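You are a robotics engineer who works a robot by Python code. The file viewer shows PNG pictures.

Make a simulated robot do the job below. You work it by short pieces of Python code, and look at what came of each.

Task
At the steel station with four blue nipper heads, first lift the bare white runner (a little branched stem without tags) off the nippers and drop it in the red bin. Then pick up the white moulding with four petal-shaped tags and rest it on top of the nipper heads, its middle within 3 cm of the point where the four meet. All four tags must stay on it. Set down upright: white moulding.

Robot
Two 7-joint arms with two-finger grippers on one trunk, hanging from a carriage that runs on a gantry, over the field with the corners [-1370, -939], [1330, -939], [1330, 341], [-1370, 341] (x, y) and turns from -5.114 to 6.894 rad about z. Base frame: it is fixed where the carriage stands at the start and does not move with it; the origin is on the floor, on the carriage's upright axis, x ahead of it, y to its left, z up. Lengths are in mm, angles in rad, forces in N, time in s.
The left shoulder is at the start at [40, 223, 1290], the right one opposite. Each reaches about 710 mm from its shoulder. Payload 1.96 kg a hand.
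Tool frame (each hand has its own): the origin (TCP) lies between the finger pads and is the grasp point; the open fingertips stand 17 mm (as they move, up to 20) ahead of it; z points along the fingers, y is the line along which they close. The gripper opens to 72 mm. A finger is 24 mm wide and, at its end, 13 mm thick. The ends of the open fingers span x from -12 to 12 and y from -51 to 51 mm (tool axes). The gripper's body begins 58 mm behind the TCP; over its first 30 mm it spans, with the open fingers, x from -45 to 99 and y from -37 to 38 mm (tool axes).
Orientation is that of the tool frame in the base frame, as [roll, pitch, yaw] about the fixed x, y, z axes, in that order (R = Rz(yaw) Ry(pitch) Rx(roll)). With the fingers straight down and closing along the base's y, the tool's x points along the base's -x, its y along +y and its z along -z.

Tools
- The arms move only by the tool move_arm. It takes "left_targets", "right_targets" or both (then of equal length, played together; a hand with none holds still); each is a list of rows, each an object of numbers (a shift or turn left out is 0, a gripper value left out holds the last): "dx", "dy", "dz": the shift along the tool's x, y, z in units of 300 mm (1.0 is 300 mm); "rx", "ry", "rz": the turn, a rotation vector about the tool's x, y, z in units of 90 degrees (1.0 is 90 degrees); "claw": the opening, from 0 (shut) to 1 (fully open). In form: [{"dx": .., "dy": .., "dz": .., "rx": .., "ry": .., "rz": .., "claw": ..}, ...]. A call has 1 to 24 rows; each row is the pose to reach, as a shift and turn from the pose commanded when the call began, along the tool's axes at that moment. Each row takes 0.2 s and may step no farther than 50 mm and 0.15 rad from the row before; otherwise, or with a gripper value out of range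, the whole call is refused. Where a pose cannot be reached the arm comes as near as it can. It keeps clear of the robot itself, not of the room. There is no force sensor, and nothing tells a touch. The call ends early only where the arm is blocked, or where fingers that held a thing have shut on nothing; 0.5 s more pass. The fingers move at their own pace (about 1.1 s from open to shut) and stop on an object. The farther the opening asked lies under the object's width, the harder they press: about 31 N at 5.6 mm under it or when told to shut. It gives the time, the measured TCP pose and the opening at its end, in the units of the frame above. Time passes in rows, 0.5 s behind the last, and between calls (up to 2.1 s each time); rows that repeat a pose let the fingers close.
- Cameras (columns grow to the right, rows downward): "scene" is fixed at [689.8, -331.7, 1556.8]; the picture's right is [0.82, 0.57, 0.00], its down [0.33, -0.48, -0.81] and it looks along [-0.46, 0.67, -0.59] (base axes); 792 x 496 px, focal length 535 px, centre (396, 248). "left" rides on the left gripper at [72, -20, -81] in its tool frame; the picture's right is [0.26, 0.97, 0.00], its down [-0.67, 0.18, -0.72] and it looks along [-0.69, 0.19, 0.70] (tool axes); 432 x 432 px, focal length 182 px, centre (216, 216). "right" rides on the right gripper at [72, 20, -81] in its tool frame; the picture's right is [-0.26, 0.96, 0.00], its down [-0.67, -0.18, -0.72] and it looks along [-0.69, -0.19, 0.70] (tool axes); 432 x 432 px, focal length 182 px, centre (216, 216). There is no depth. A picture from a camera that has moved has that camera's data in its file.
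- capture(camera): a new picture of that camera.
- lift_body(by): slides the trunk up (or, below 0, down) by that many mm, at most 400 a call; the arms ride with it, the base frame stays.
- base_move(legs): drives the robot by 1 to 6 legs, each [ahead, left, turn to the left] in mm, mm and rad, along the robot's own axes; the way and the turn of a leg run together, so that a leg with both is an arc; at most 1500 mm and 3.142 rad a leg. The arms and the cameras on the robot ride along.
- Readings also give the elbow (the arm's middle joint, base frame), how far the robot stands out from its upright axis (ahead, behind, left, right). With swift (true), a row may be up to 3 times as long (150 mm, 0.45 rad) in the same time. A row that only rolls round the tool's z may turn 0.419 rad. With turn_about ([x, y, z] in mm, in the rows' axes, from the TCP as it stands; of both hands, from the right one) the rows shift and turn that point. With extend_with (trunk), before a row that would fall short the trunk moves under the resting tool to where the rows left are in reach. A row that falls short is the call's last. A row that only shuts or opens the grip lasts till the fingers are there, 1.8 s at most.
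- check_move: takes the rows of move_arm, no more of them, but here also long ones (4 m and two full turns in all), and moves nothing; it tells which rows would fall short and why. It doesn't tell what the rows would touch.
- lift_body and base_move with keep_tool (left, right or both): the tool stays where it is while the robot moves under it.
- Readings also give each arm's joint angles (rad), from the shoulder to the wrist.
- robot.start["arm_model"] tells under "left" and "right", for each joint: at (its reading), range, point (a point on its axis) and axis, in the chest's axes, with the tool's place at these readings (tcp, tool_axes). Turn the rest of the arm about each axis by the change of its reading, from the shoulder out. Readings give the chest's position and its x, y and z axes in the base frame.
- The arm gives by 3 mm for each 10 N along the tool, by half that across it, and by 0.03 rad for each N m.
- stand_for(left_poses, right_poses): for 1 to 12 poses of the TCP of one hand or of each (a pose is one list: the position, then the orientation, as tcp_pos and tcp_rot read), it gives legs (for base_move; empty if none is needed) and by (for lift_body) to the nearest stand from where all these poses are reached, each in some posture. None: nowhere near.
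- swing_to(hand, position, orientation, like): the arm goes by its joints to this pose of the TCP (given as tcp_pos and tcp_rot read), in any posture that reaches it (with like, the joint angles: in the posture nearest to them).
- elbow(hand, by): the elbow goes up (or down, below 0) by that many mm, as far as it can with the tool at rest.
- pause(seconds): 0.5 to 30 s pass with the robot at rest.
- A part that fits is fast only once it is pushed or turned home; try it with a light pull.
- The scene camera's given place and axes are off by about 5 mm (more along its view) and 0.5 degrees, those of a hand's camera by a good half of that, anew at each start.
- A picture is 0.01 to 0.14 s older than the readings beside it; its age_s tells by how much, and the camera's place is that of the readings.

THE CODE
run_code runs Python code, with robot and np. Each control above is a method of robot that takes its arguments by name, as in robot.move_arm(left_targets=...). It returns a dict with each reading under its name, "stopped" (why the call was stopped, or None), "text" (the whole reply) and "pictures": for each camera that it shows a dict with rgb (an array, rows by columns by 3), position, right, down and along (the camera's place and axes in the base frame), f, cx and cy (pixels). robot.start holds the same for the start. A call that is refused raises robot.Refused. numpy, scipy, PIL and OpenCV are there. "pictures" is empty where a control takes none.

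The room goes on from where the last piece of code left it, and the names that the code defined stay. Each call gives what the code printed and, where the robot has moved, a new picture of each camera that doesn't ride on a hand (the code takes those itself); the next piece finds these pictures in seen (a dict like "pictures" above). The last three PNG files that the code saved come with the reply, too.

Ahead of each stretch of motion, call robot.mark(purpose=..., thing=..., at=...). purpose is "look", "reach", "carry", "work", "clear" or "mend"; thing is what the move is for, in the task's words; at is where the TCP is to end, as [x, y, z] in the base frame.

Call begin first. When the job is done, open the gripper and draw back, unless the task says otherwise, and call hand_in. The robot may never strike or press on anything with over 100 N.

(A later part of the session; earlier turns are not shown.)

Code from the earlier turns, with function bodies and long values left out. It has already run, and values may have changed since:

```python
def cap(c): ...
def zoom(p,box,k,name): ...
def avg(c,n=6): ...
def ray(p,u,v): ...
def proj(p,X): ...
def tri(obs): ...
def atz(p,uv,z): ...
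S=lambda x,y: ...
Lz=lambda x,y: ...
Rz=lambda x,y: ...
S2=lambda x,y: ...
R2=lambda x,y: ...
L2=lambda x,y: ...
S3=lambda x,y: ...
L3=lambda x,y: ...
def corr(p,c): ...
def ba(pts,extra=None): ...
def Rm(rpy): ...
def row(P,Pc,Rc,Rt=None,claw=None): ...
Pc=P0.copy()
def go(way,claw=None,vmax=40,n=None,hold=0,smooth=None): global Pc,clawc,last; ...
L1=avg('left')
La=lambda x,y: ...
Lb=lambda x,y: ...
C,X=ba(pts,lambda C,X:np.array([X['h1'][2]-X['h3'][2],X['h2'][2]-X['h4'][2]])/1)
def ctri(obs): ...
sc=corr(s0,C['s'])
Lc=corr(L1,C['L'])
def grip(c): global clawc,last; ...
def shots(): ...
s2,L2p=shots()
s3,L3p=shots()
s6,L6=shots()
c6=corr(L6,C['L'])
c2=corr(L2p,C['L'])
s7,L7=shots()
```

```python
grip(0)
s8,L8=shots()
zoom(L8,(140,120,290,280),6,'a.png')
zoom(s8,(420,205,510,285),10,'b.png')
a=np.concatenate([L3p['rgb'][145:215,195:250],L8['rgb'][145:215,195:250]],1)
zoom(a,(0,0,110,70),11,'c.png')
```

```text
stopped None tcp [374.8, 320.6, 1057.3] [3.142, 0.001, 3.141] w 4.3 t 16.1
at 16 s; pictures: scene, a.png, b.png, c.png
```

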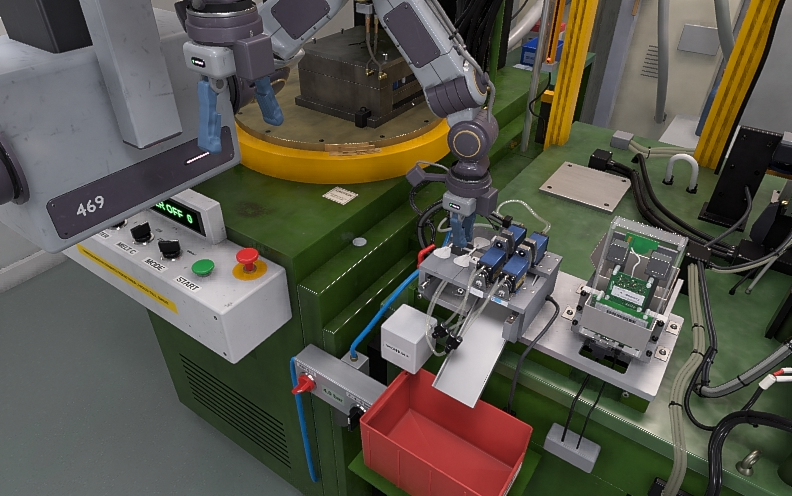

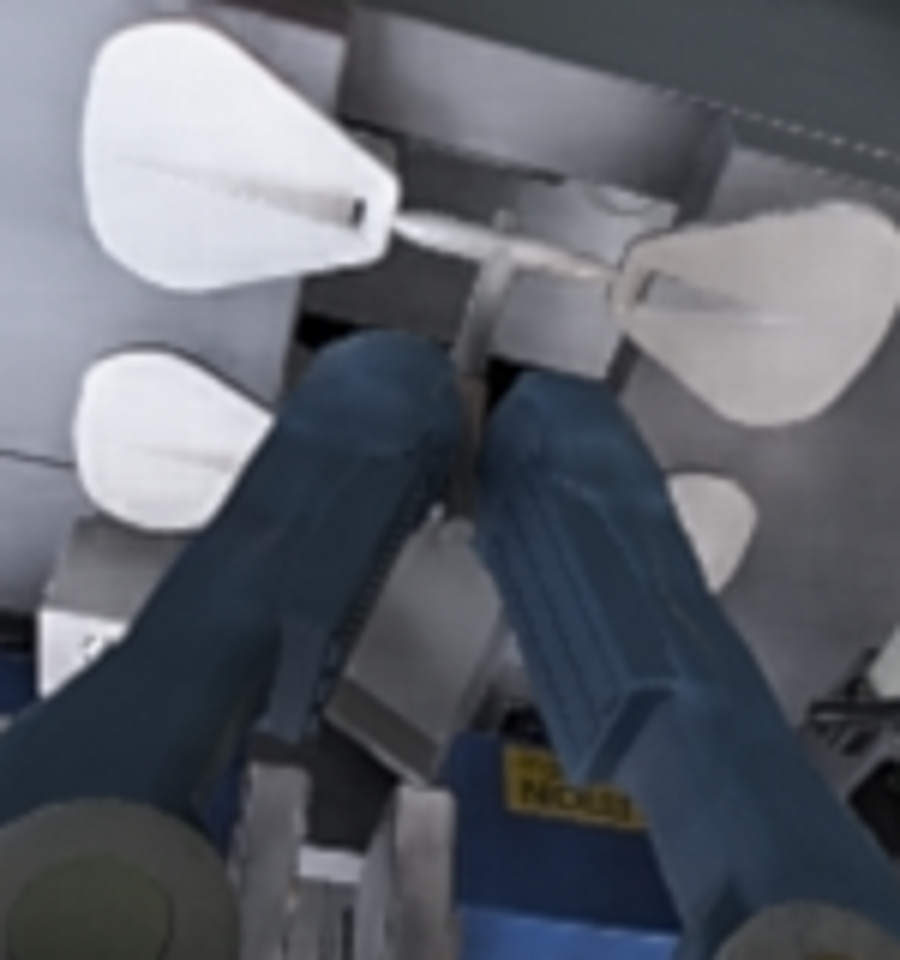

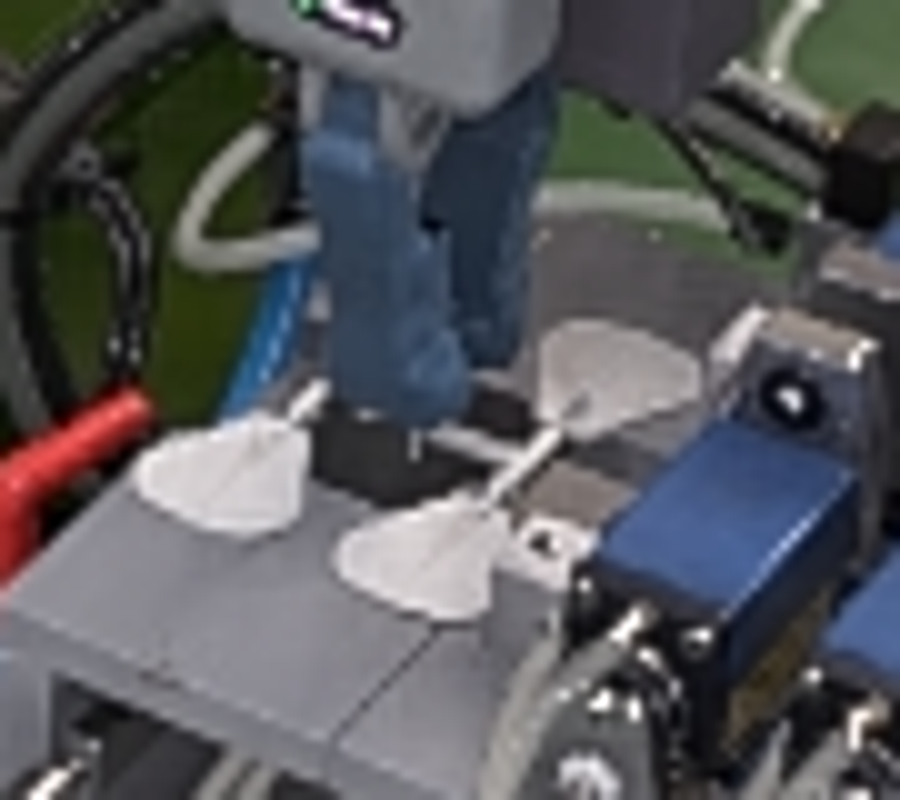

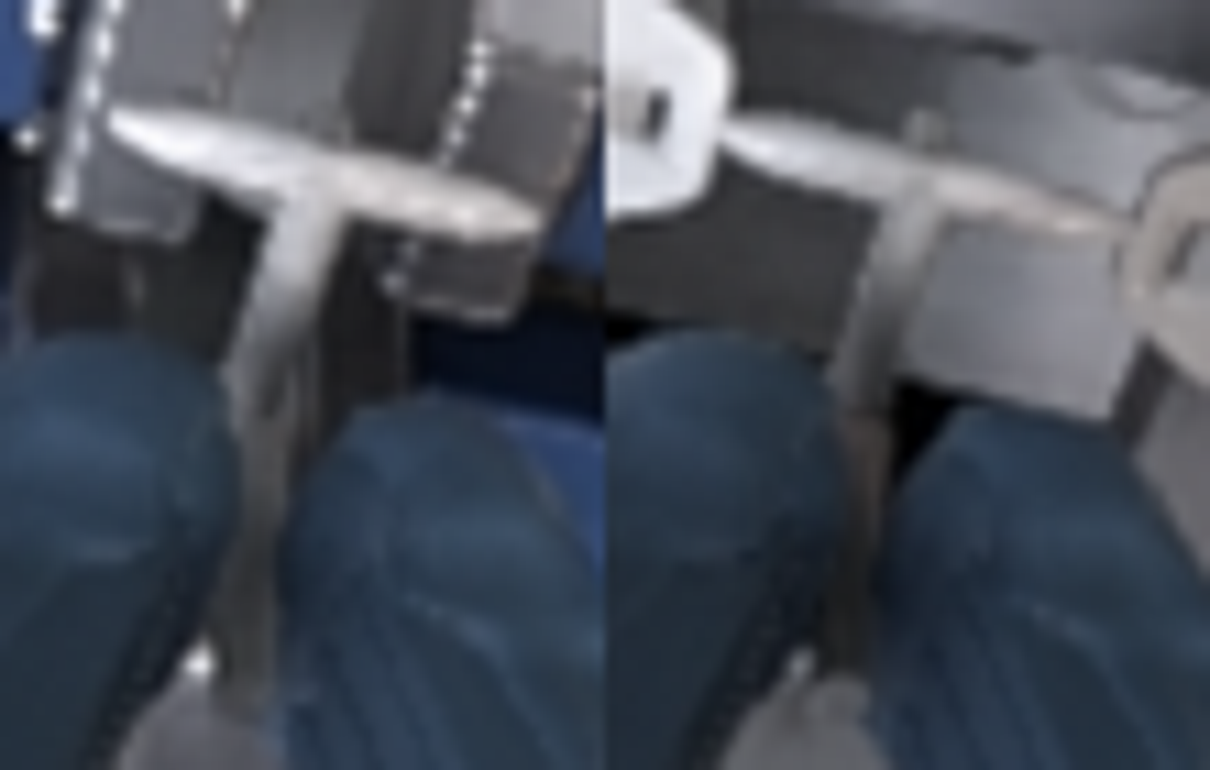

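```python
print('post edge',[atz(Lc,Lb(*uv)[1],1046.3).round(1) for uv in [(55,425),(215,468),(755,655)]],'tag edge',[atz(Lc,Lb(*uv)[1],1029).round(1) for uv in [(175,412),(765,625)]])
robot.mark(purpose='carry',thing='white moulding with four tags',at=[464,321.4,1112])
go([(375.6,321.4,1142),(464,321.4,1142),(464,321.4,1122)],vmax=25,smooth=25)
s9,L9=shots()
zoom(L9,(140,120,290,280),6,'a.png')
zoom(s9,(470,190,560,270),11,'b.png')
a=np.concatenate([L3p['rgb'][120:215,185:260],L9['rgb'][120:215,185:260]],1)
zoom(a,(0,0,150,95),9,'c.png')
```

```text
post edge [array([ 410.9,  277.7, 1046.3]), array([ 409.9,  293.8, 1046.3]), array([ 409.7,  353.5, 1046.3])] tag edge [array([ 408.2,  288. , 1029. ]), array([ 408.4,  357.9, 1029. ])]
stopped None cmd [ 464.   321.4 1122. ] tcp [463.1, 319.7, 1121.1] [3.142, 0.001, 3.141] w 4.3 elbow [246.4, 254.3, 1446.4] t 18.9
at 19 s; pictures: scene, a.png, b.png, c.png
```

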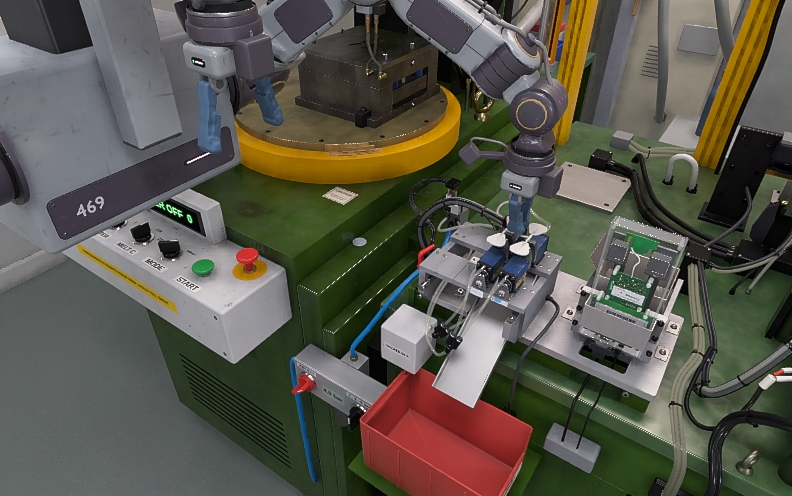

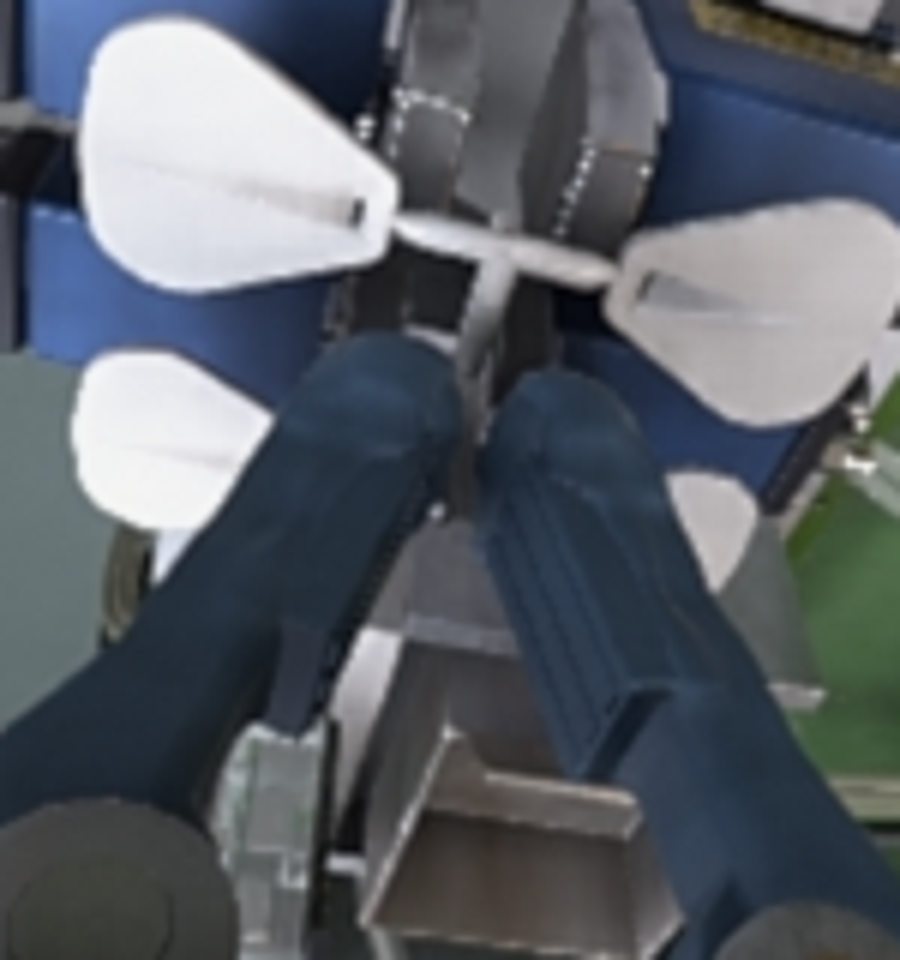

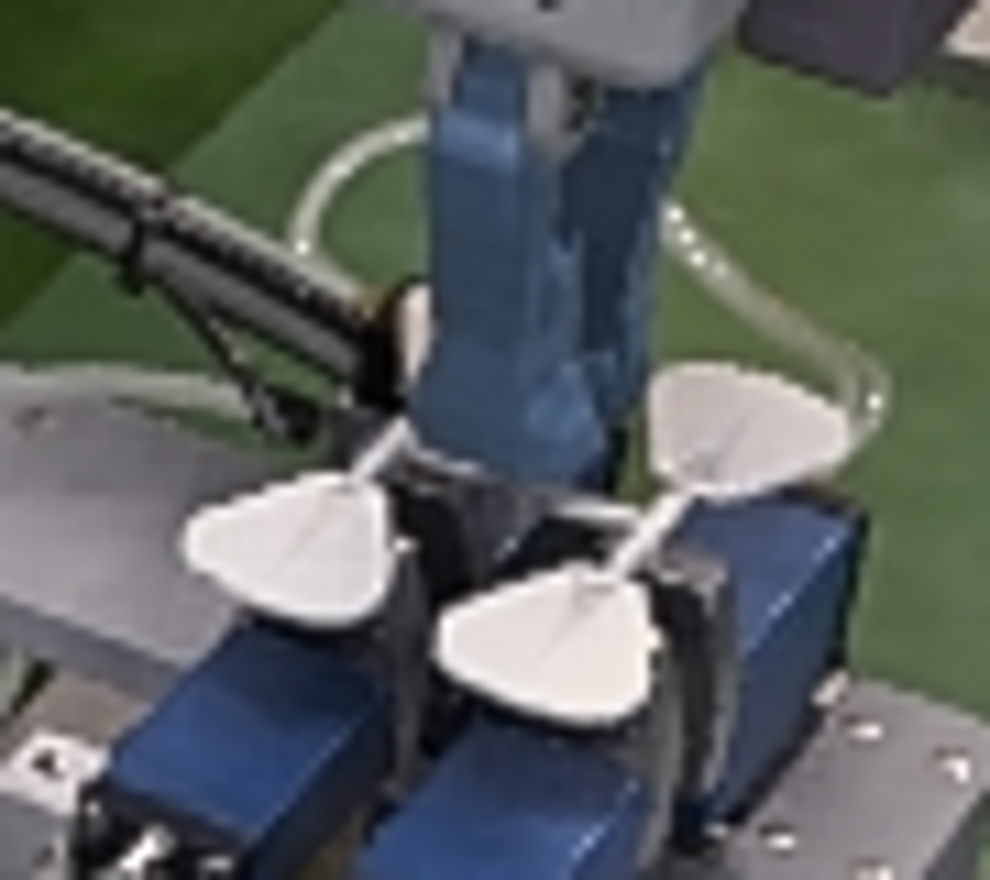

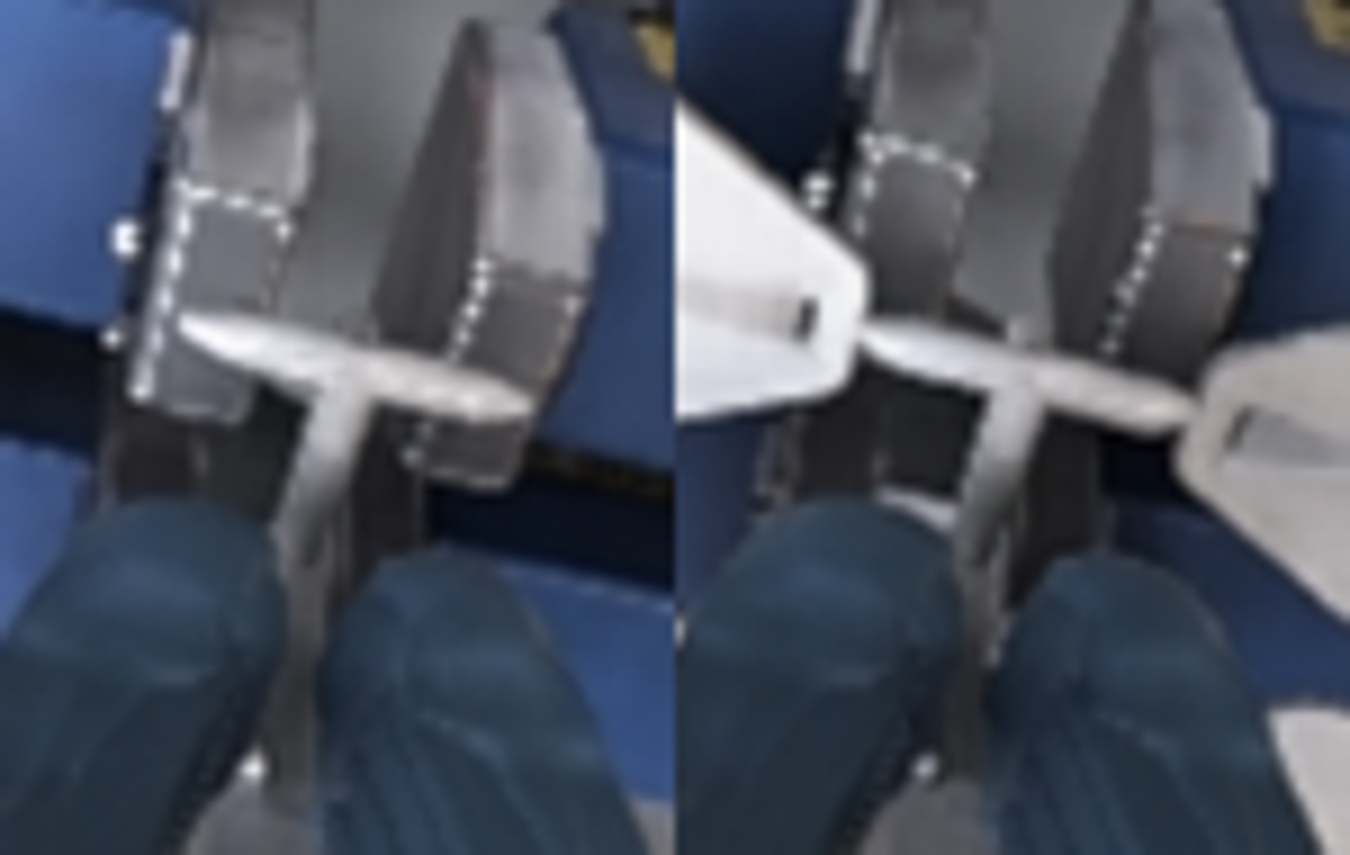

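```python
a=np.concatenate([s3['rgb'][222:252,495:540],s9['rgb'][222:252,495:540]],0)
zoom(a,(0,0,45,60),18,'a.png')
for d in ([0,0,0],[0,0,10],[1,0,0],[0,1,0]):
    print(d,((proj(sc,X['run jB']+d)-[495,222])*18).round(1))
```

```text
[0, 0, 0] [595.2 360. ]
[0, 0, 10] [614.1 261.7]
[1, 0, 0] [606.4 364.1]
[0, 1, 0] [600.1 354.3]
at 19 s; pictures: a.png
```

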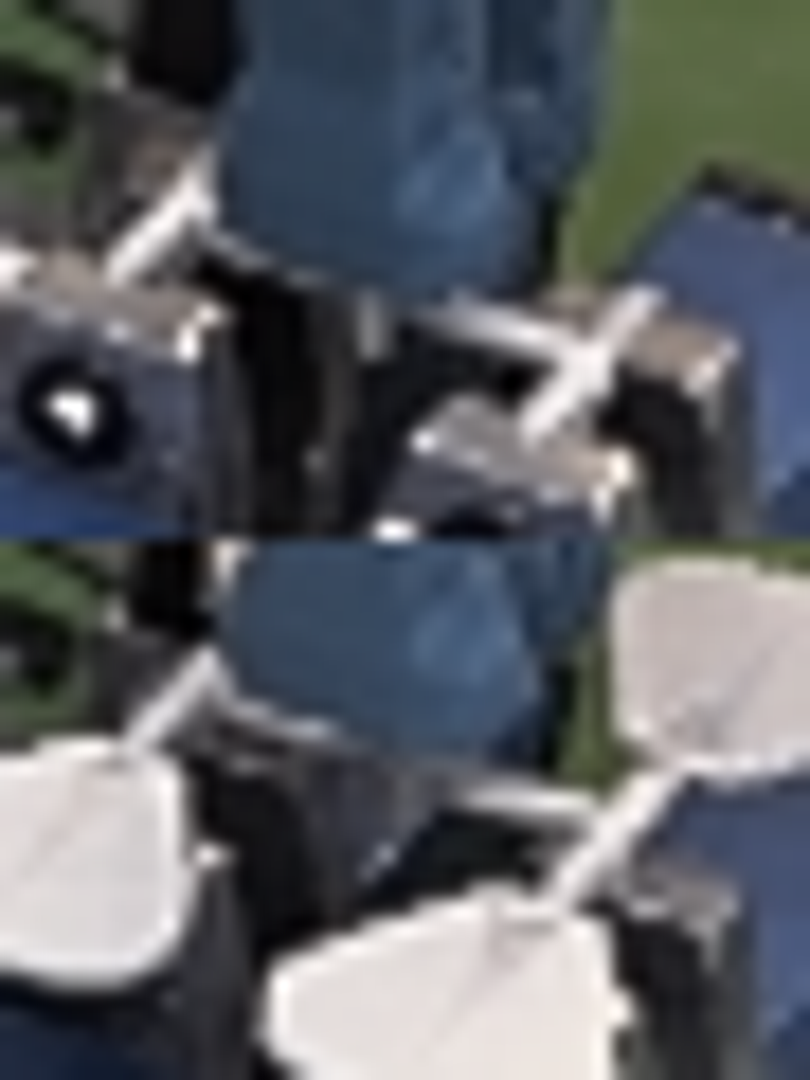

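```python
robot.mark(purpose='carry',thing='white moulding with four tags',at=[464,321.7,1113.5])
go([Pc+[0,0.4,-8.5]],n=3)
s10,L10=shots()
a=np.concatenate([s3['rgb'][222:252,495:540],s10['rgb'][222:252,495:540]],0)
zoom(a,(0,0,45,60),18,'a.png')
a=np.concatenate([L3p['rgb'][120:215,185:260],L10['rgb'][120:215,185:260]],1)
zoom(a,(0,0,150,95),9,'b.png')
zoom(L10,(140,120,290,280),6,'c.png')
```

```text
stopped None cmd [ 464.   321.8 1113.5] tcp [464.6, 321.2, 1112.5] [3.142, 0.001, 3.141] w 4.3 elbow [250.5, 257.2, 1441.5] t 20.0
at 20 s; pictures: scene, a.png, b.png, c.png
```

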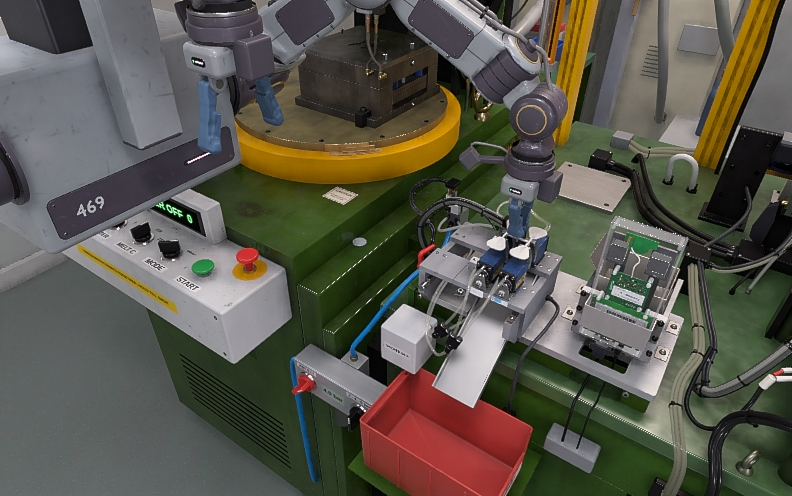

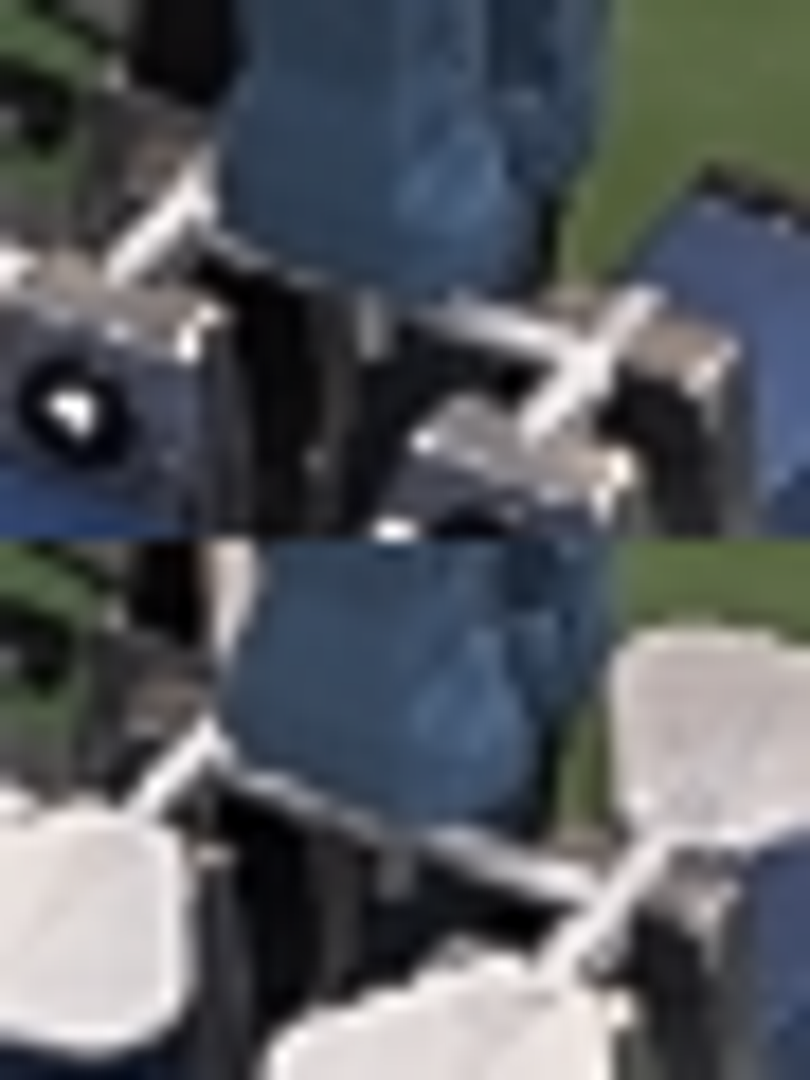

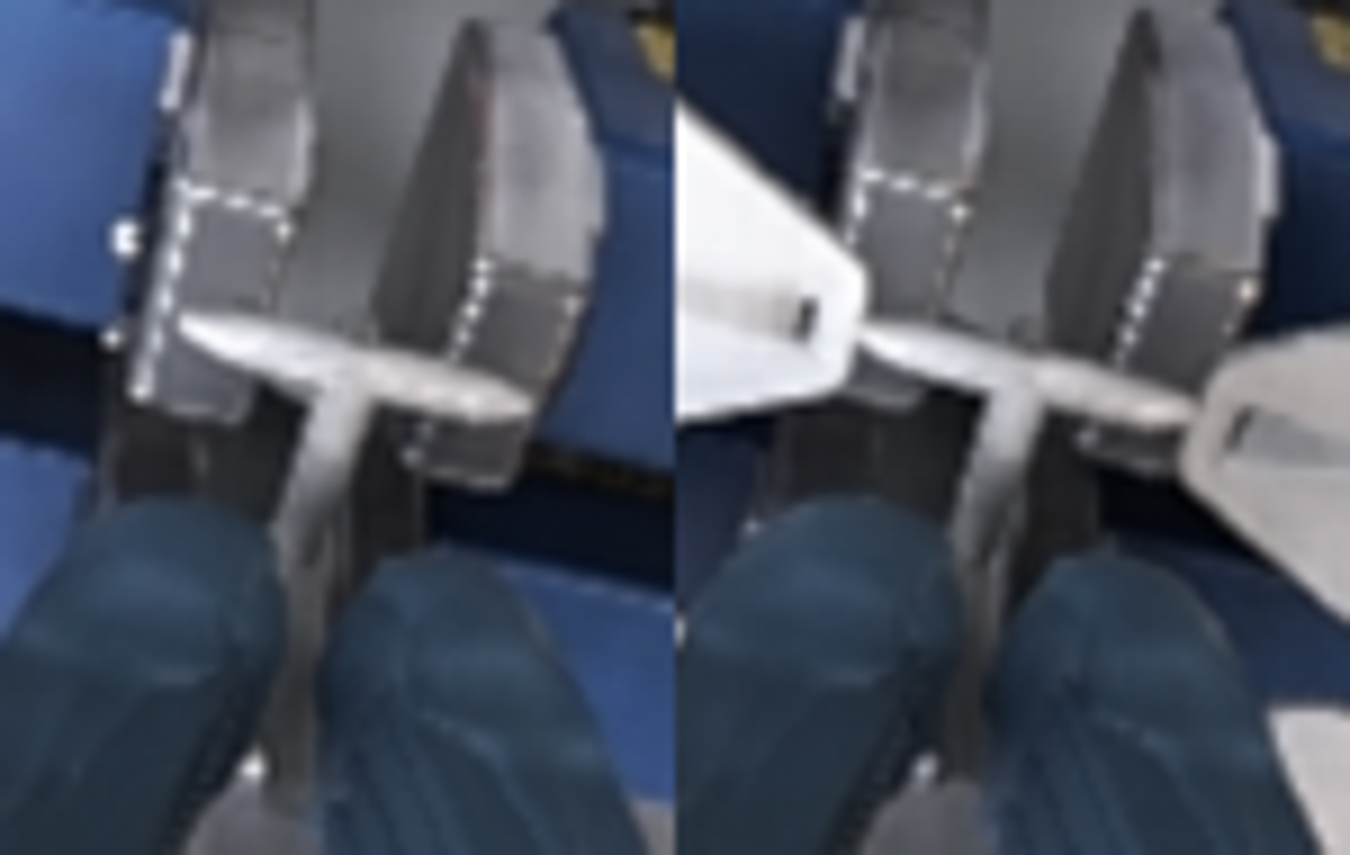

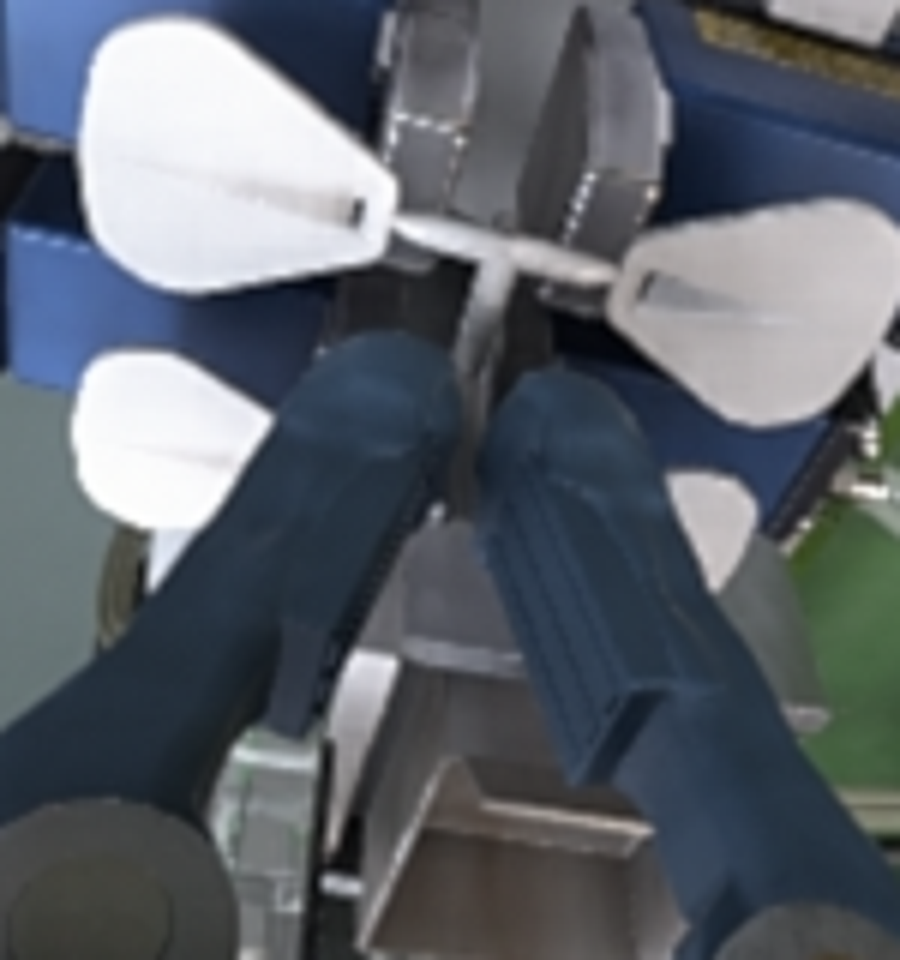

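```python
robot.mark(purpose='clear',thing='white moulding with four tags',at=[464,321.8,1225])
grip(0.4)
s11,L11=shots()
zoom(L11,(140,120,300,280),6,'a.png')
zoom(s11,(470,190,560,270),11,'b.png')
```

```text
stopped None tcp [464.6, 321.2, 1112.4] [3.142, 0.001, 3.141] w 28.9 t 20.7
at 21 s; pictures: scene, a.png, b.png
```

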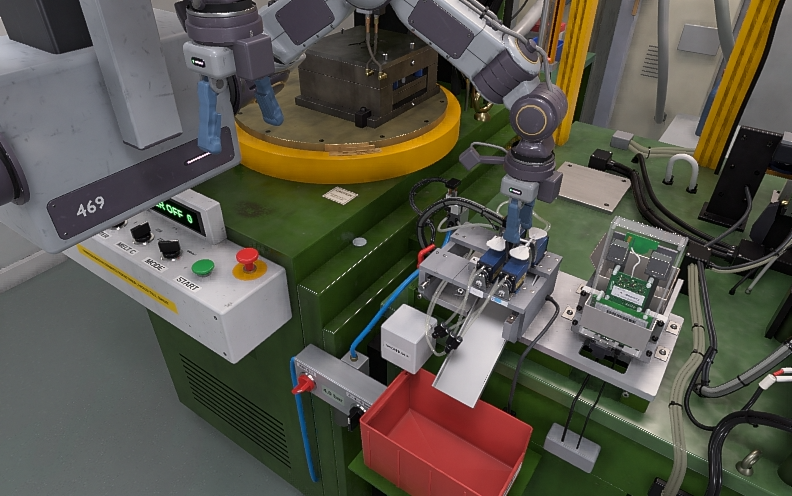

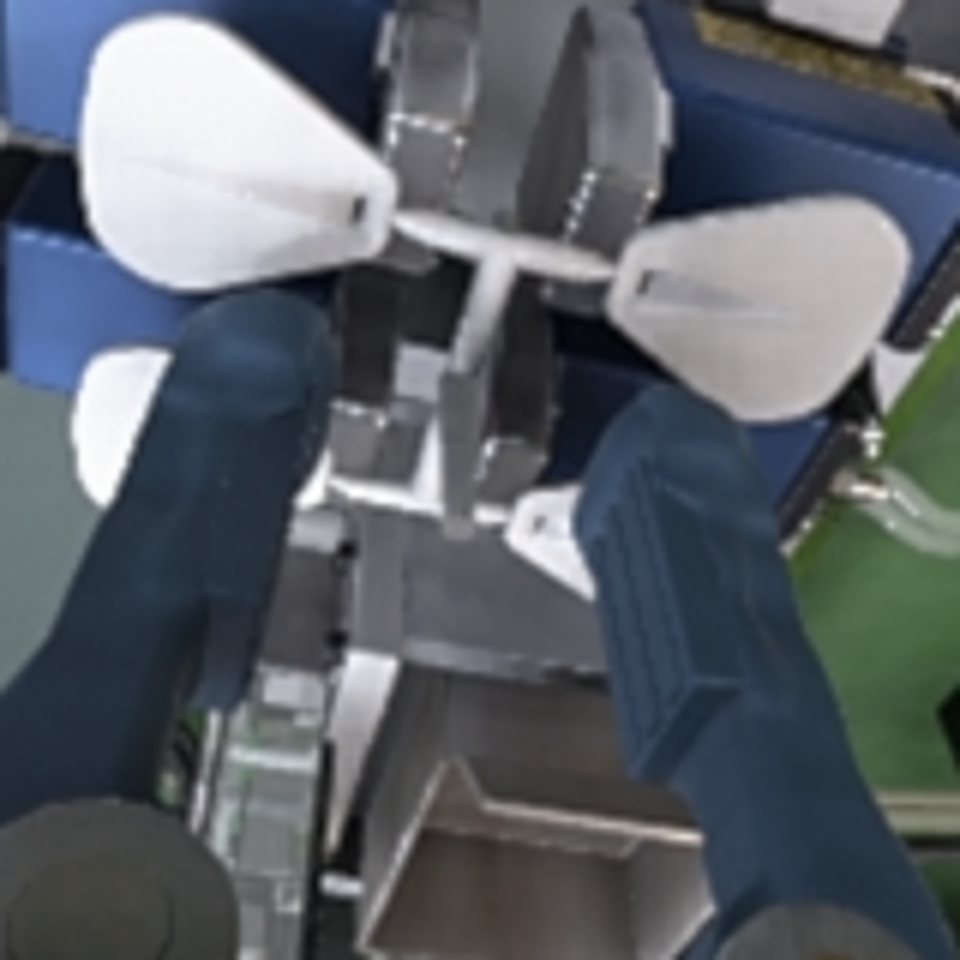

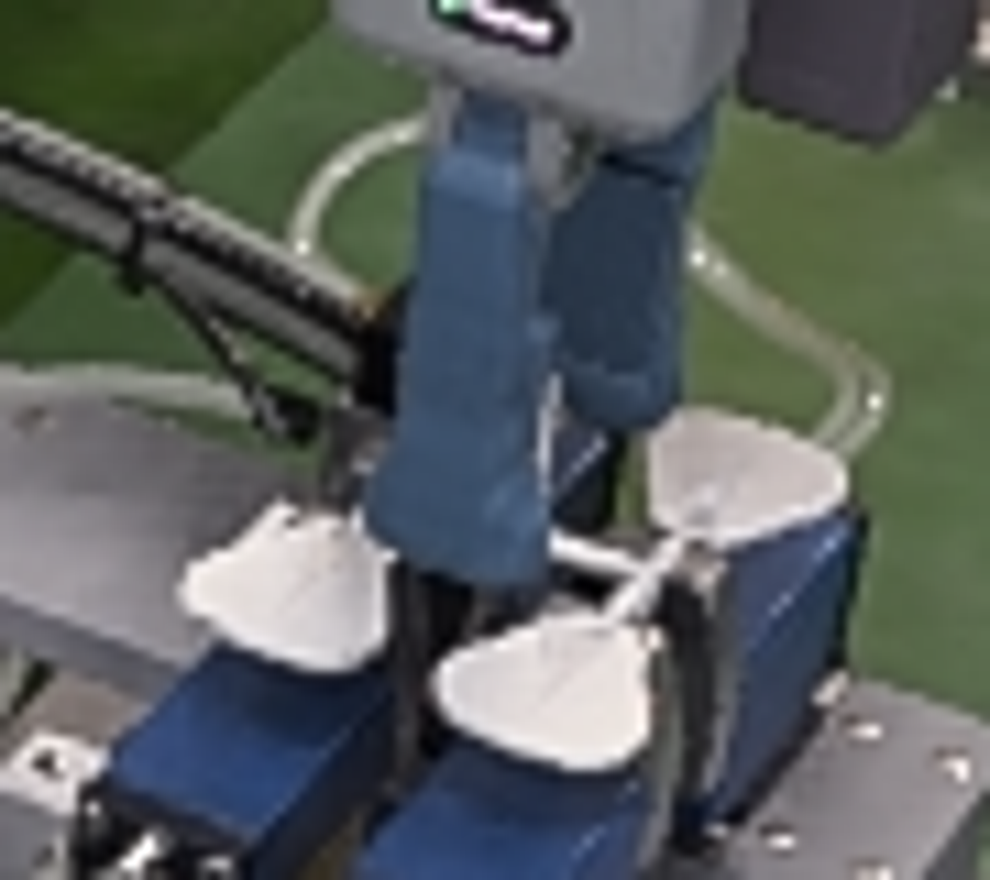

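```python
robot.mark(purpose='clear',thing='white moulding with four tags',at=[464,321.8,1250])
go([(464,321.8,1250)],claw=1.0,vmax=40)
s12,L12=shots();R12=avg('right',3);R12['n']='R'
zoom(s12,(470,190,560,270),11,'a.png')
zoom(L12,(110,30,300,200),5,'b.png')
zoom(R12,(220,60,432,200),6,'c.png')
for k in ['run top','run mid']:
    print(k,((proj(sc,X[k])-[470,190])*11).round(),((proj(corr(L12,C['L']),X[k])-[110,30])*5).round(),((proj(corr(R12,C['R']),X[k])-[220,60])*6).round())
```

```text
stopped None cmd [ 464.   321.8 1250. ] tcp [463.7, 321.5, 1250.6] [3.142, 0.003, 3.141] w 71.9 elbow [206.2, 257.3, 1490.9] t 22.4
run top [536. 377.] [534. 486.] [1076.  699.]
run mid [510. 528.] [532. 449.] [1022.  658.]
at 22 s; pictures: scene, a.png, b.png, c.png
```

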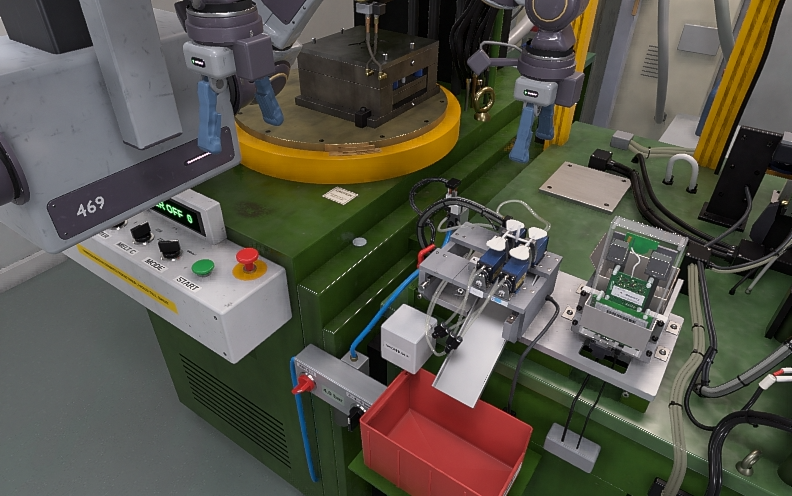

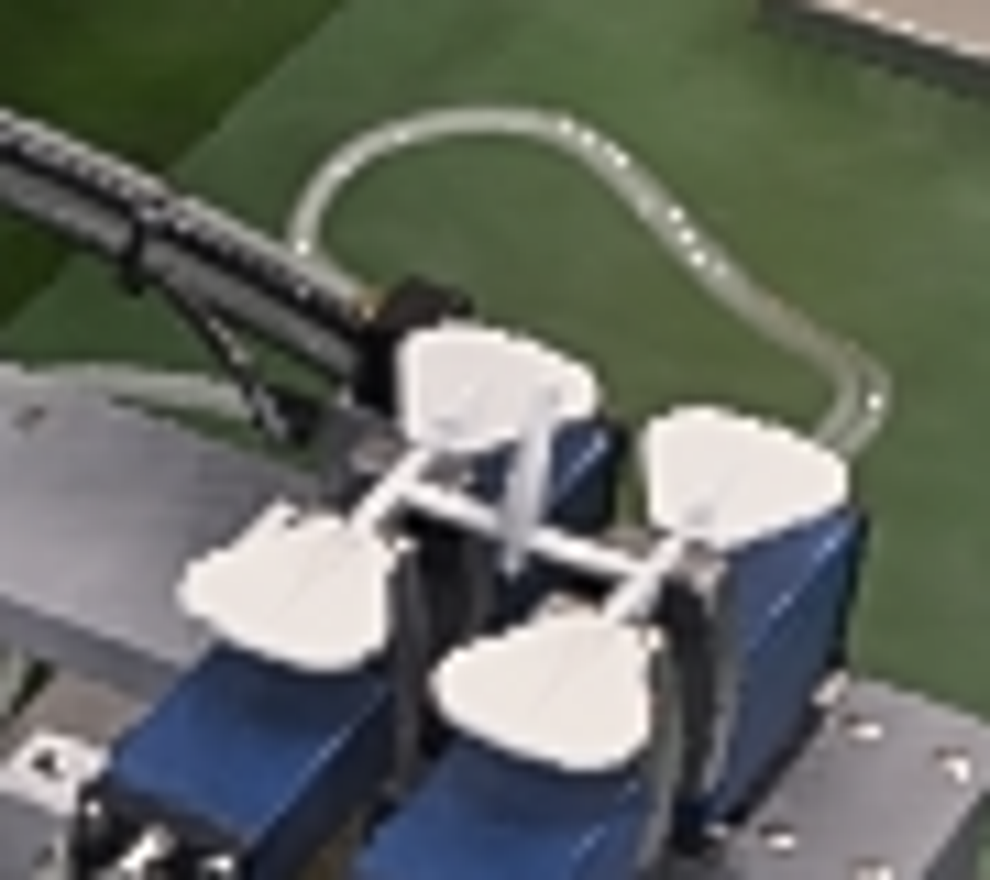

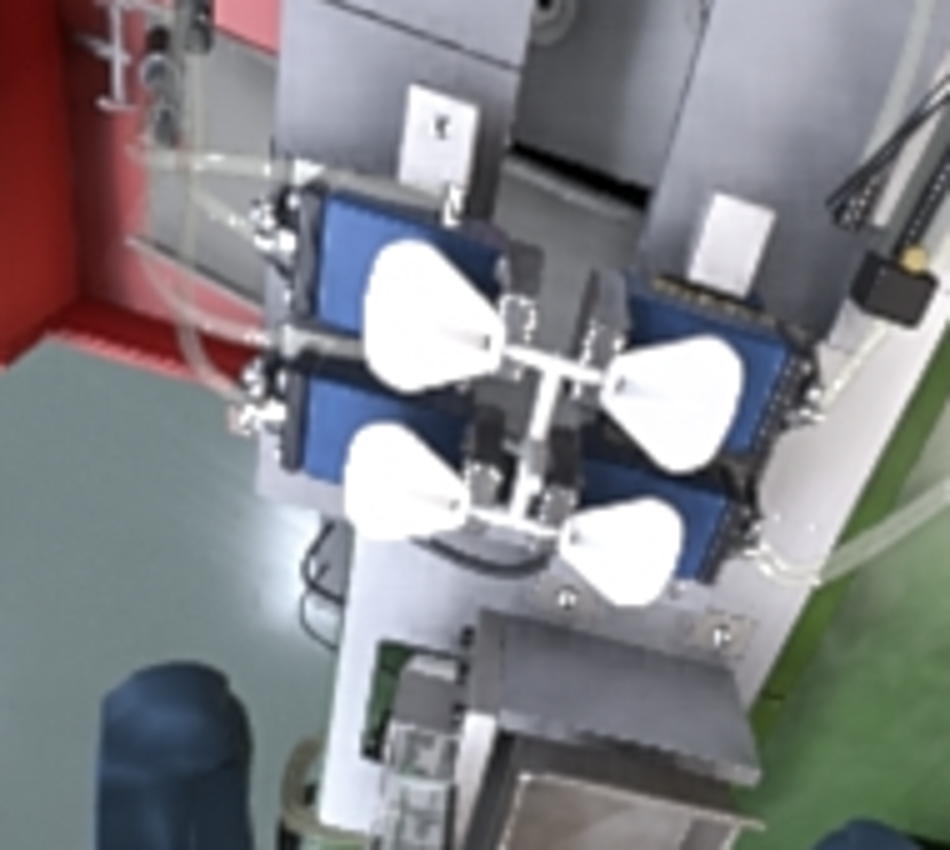

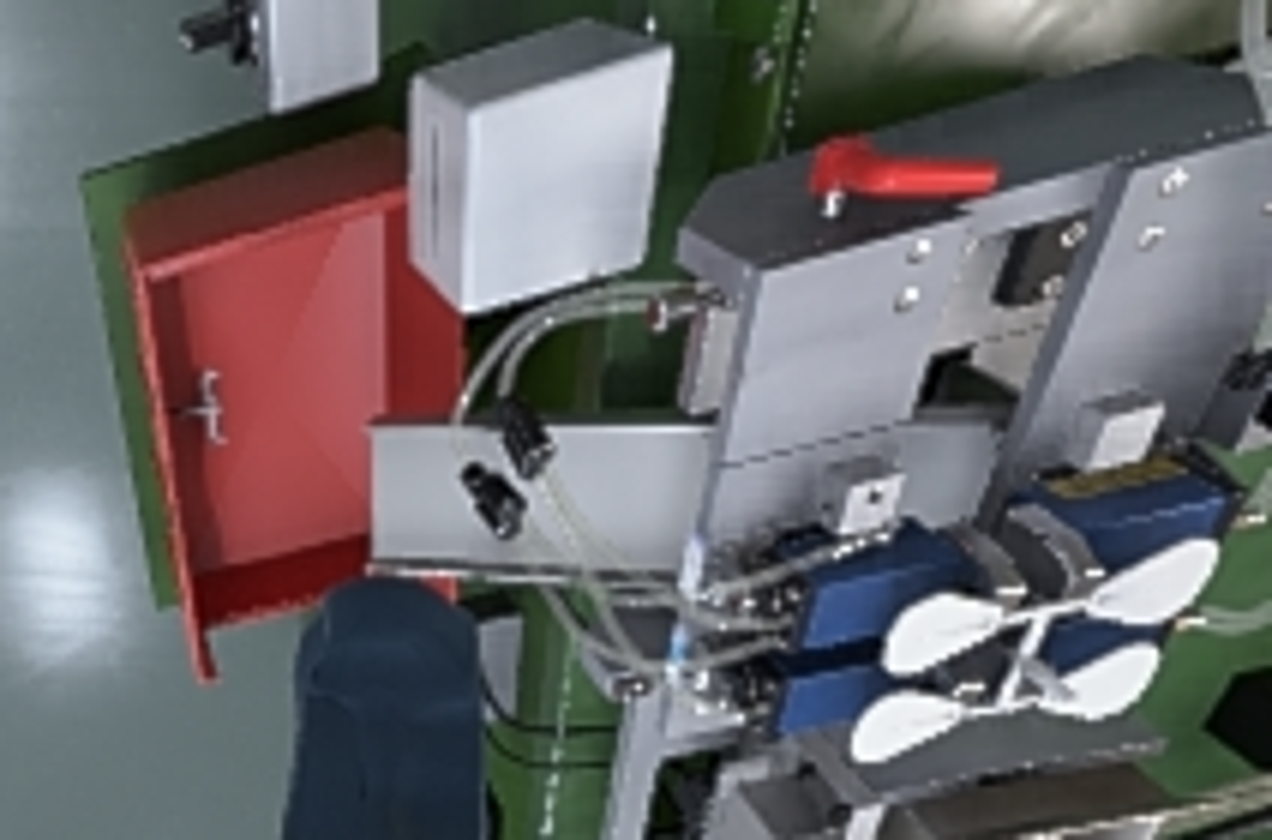

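Request:
hand_in()

```text
Handed in.
```

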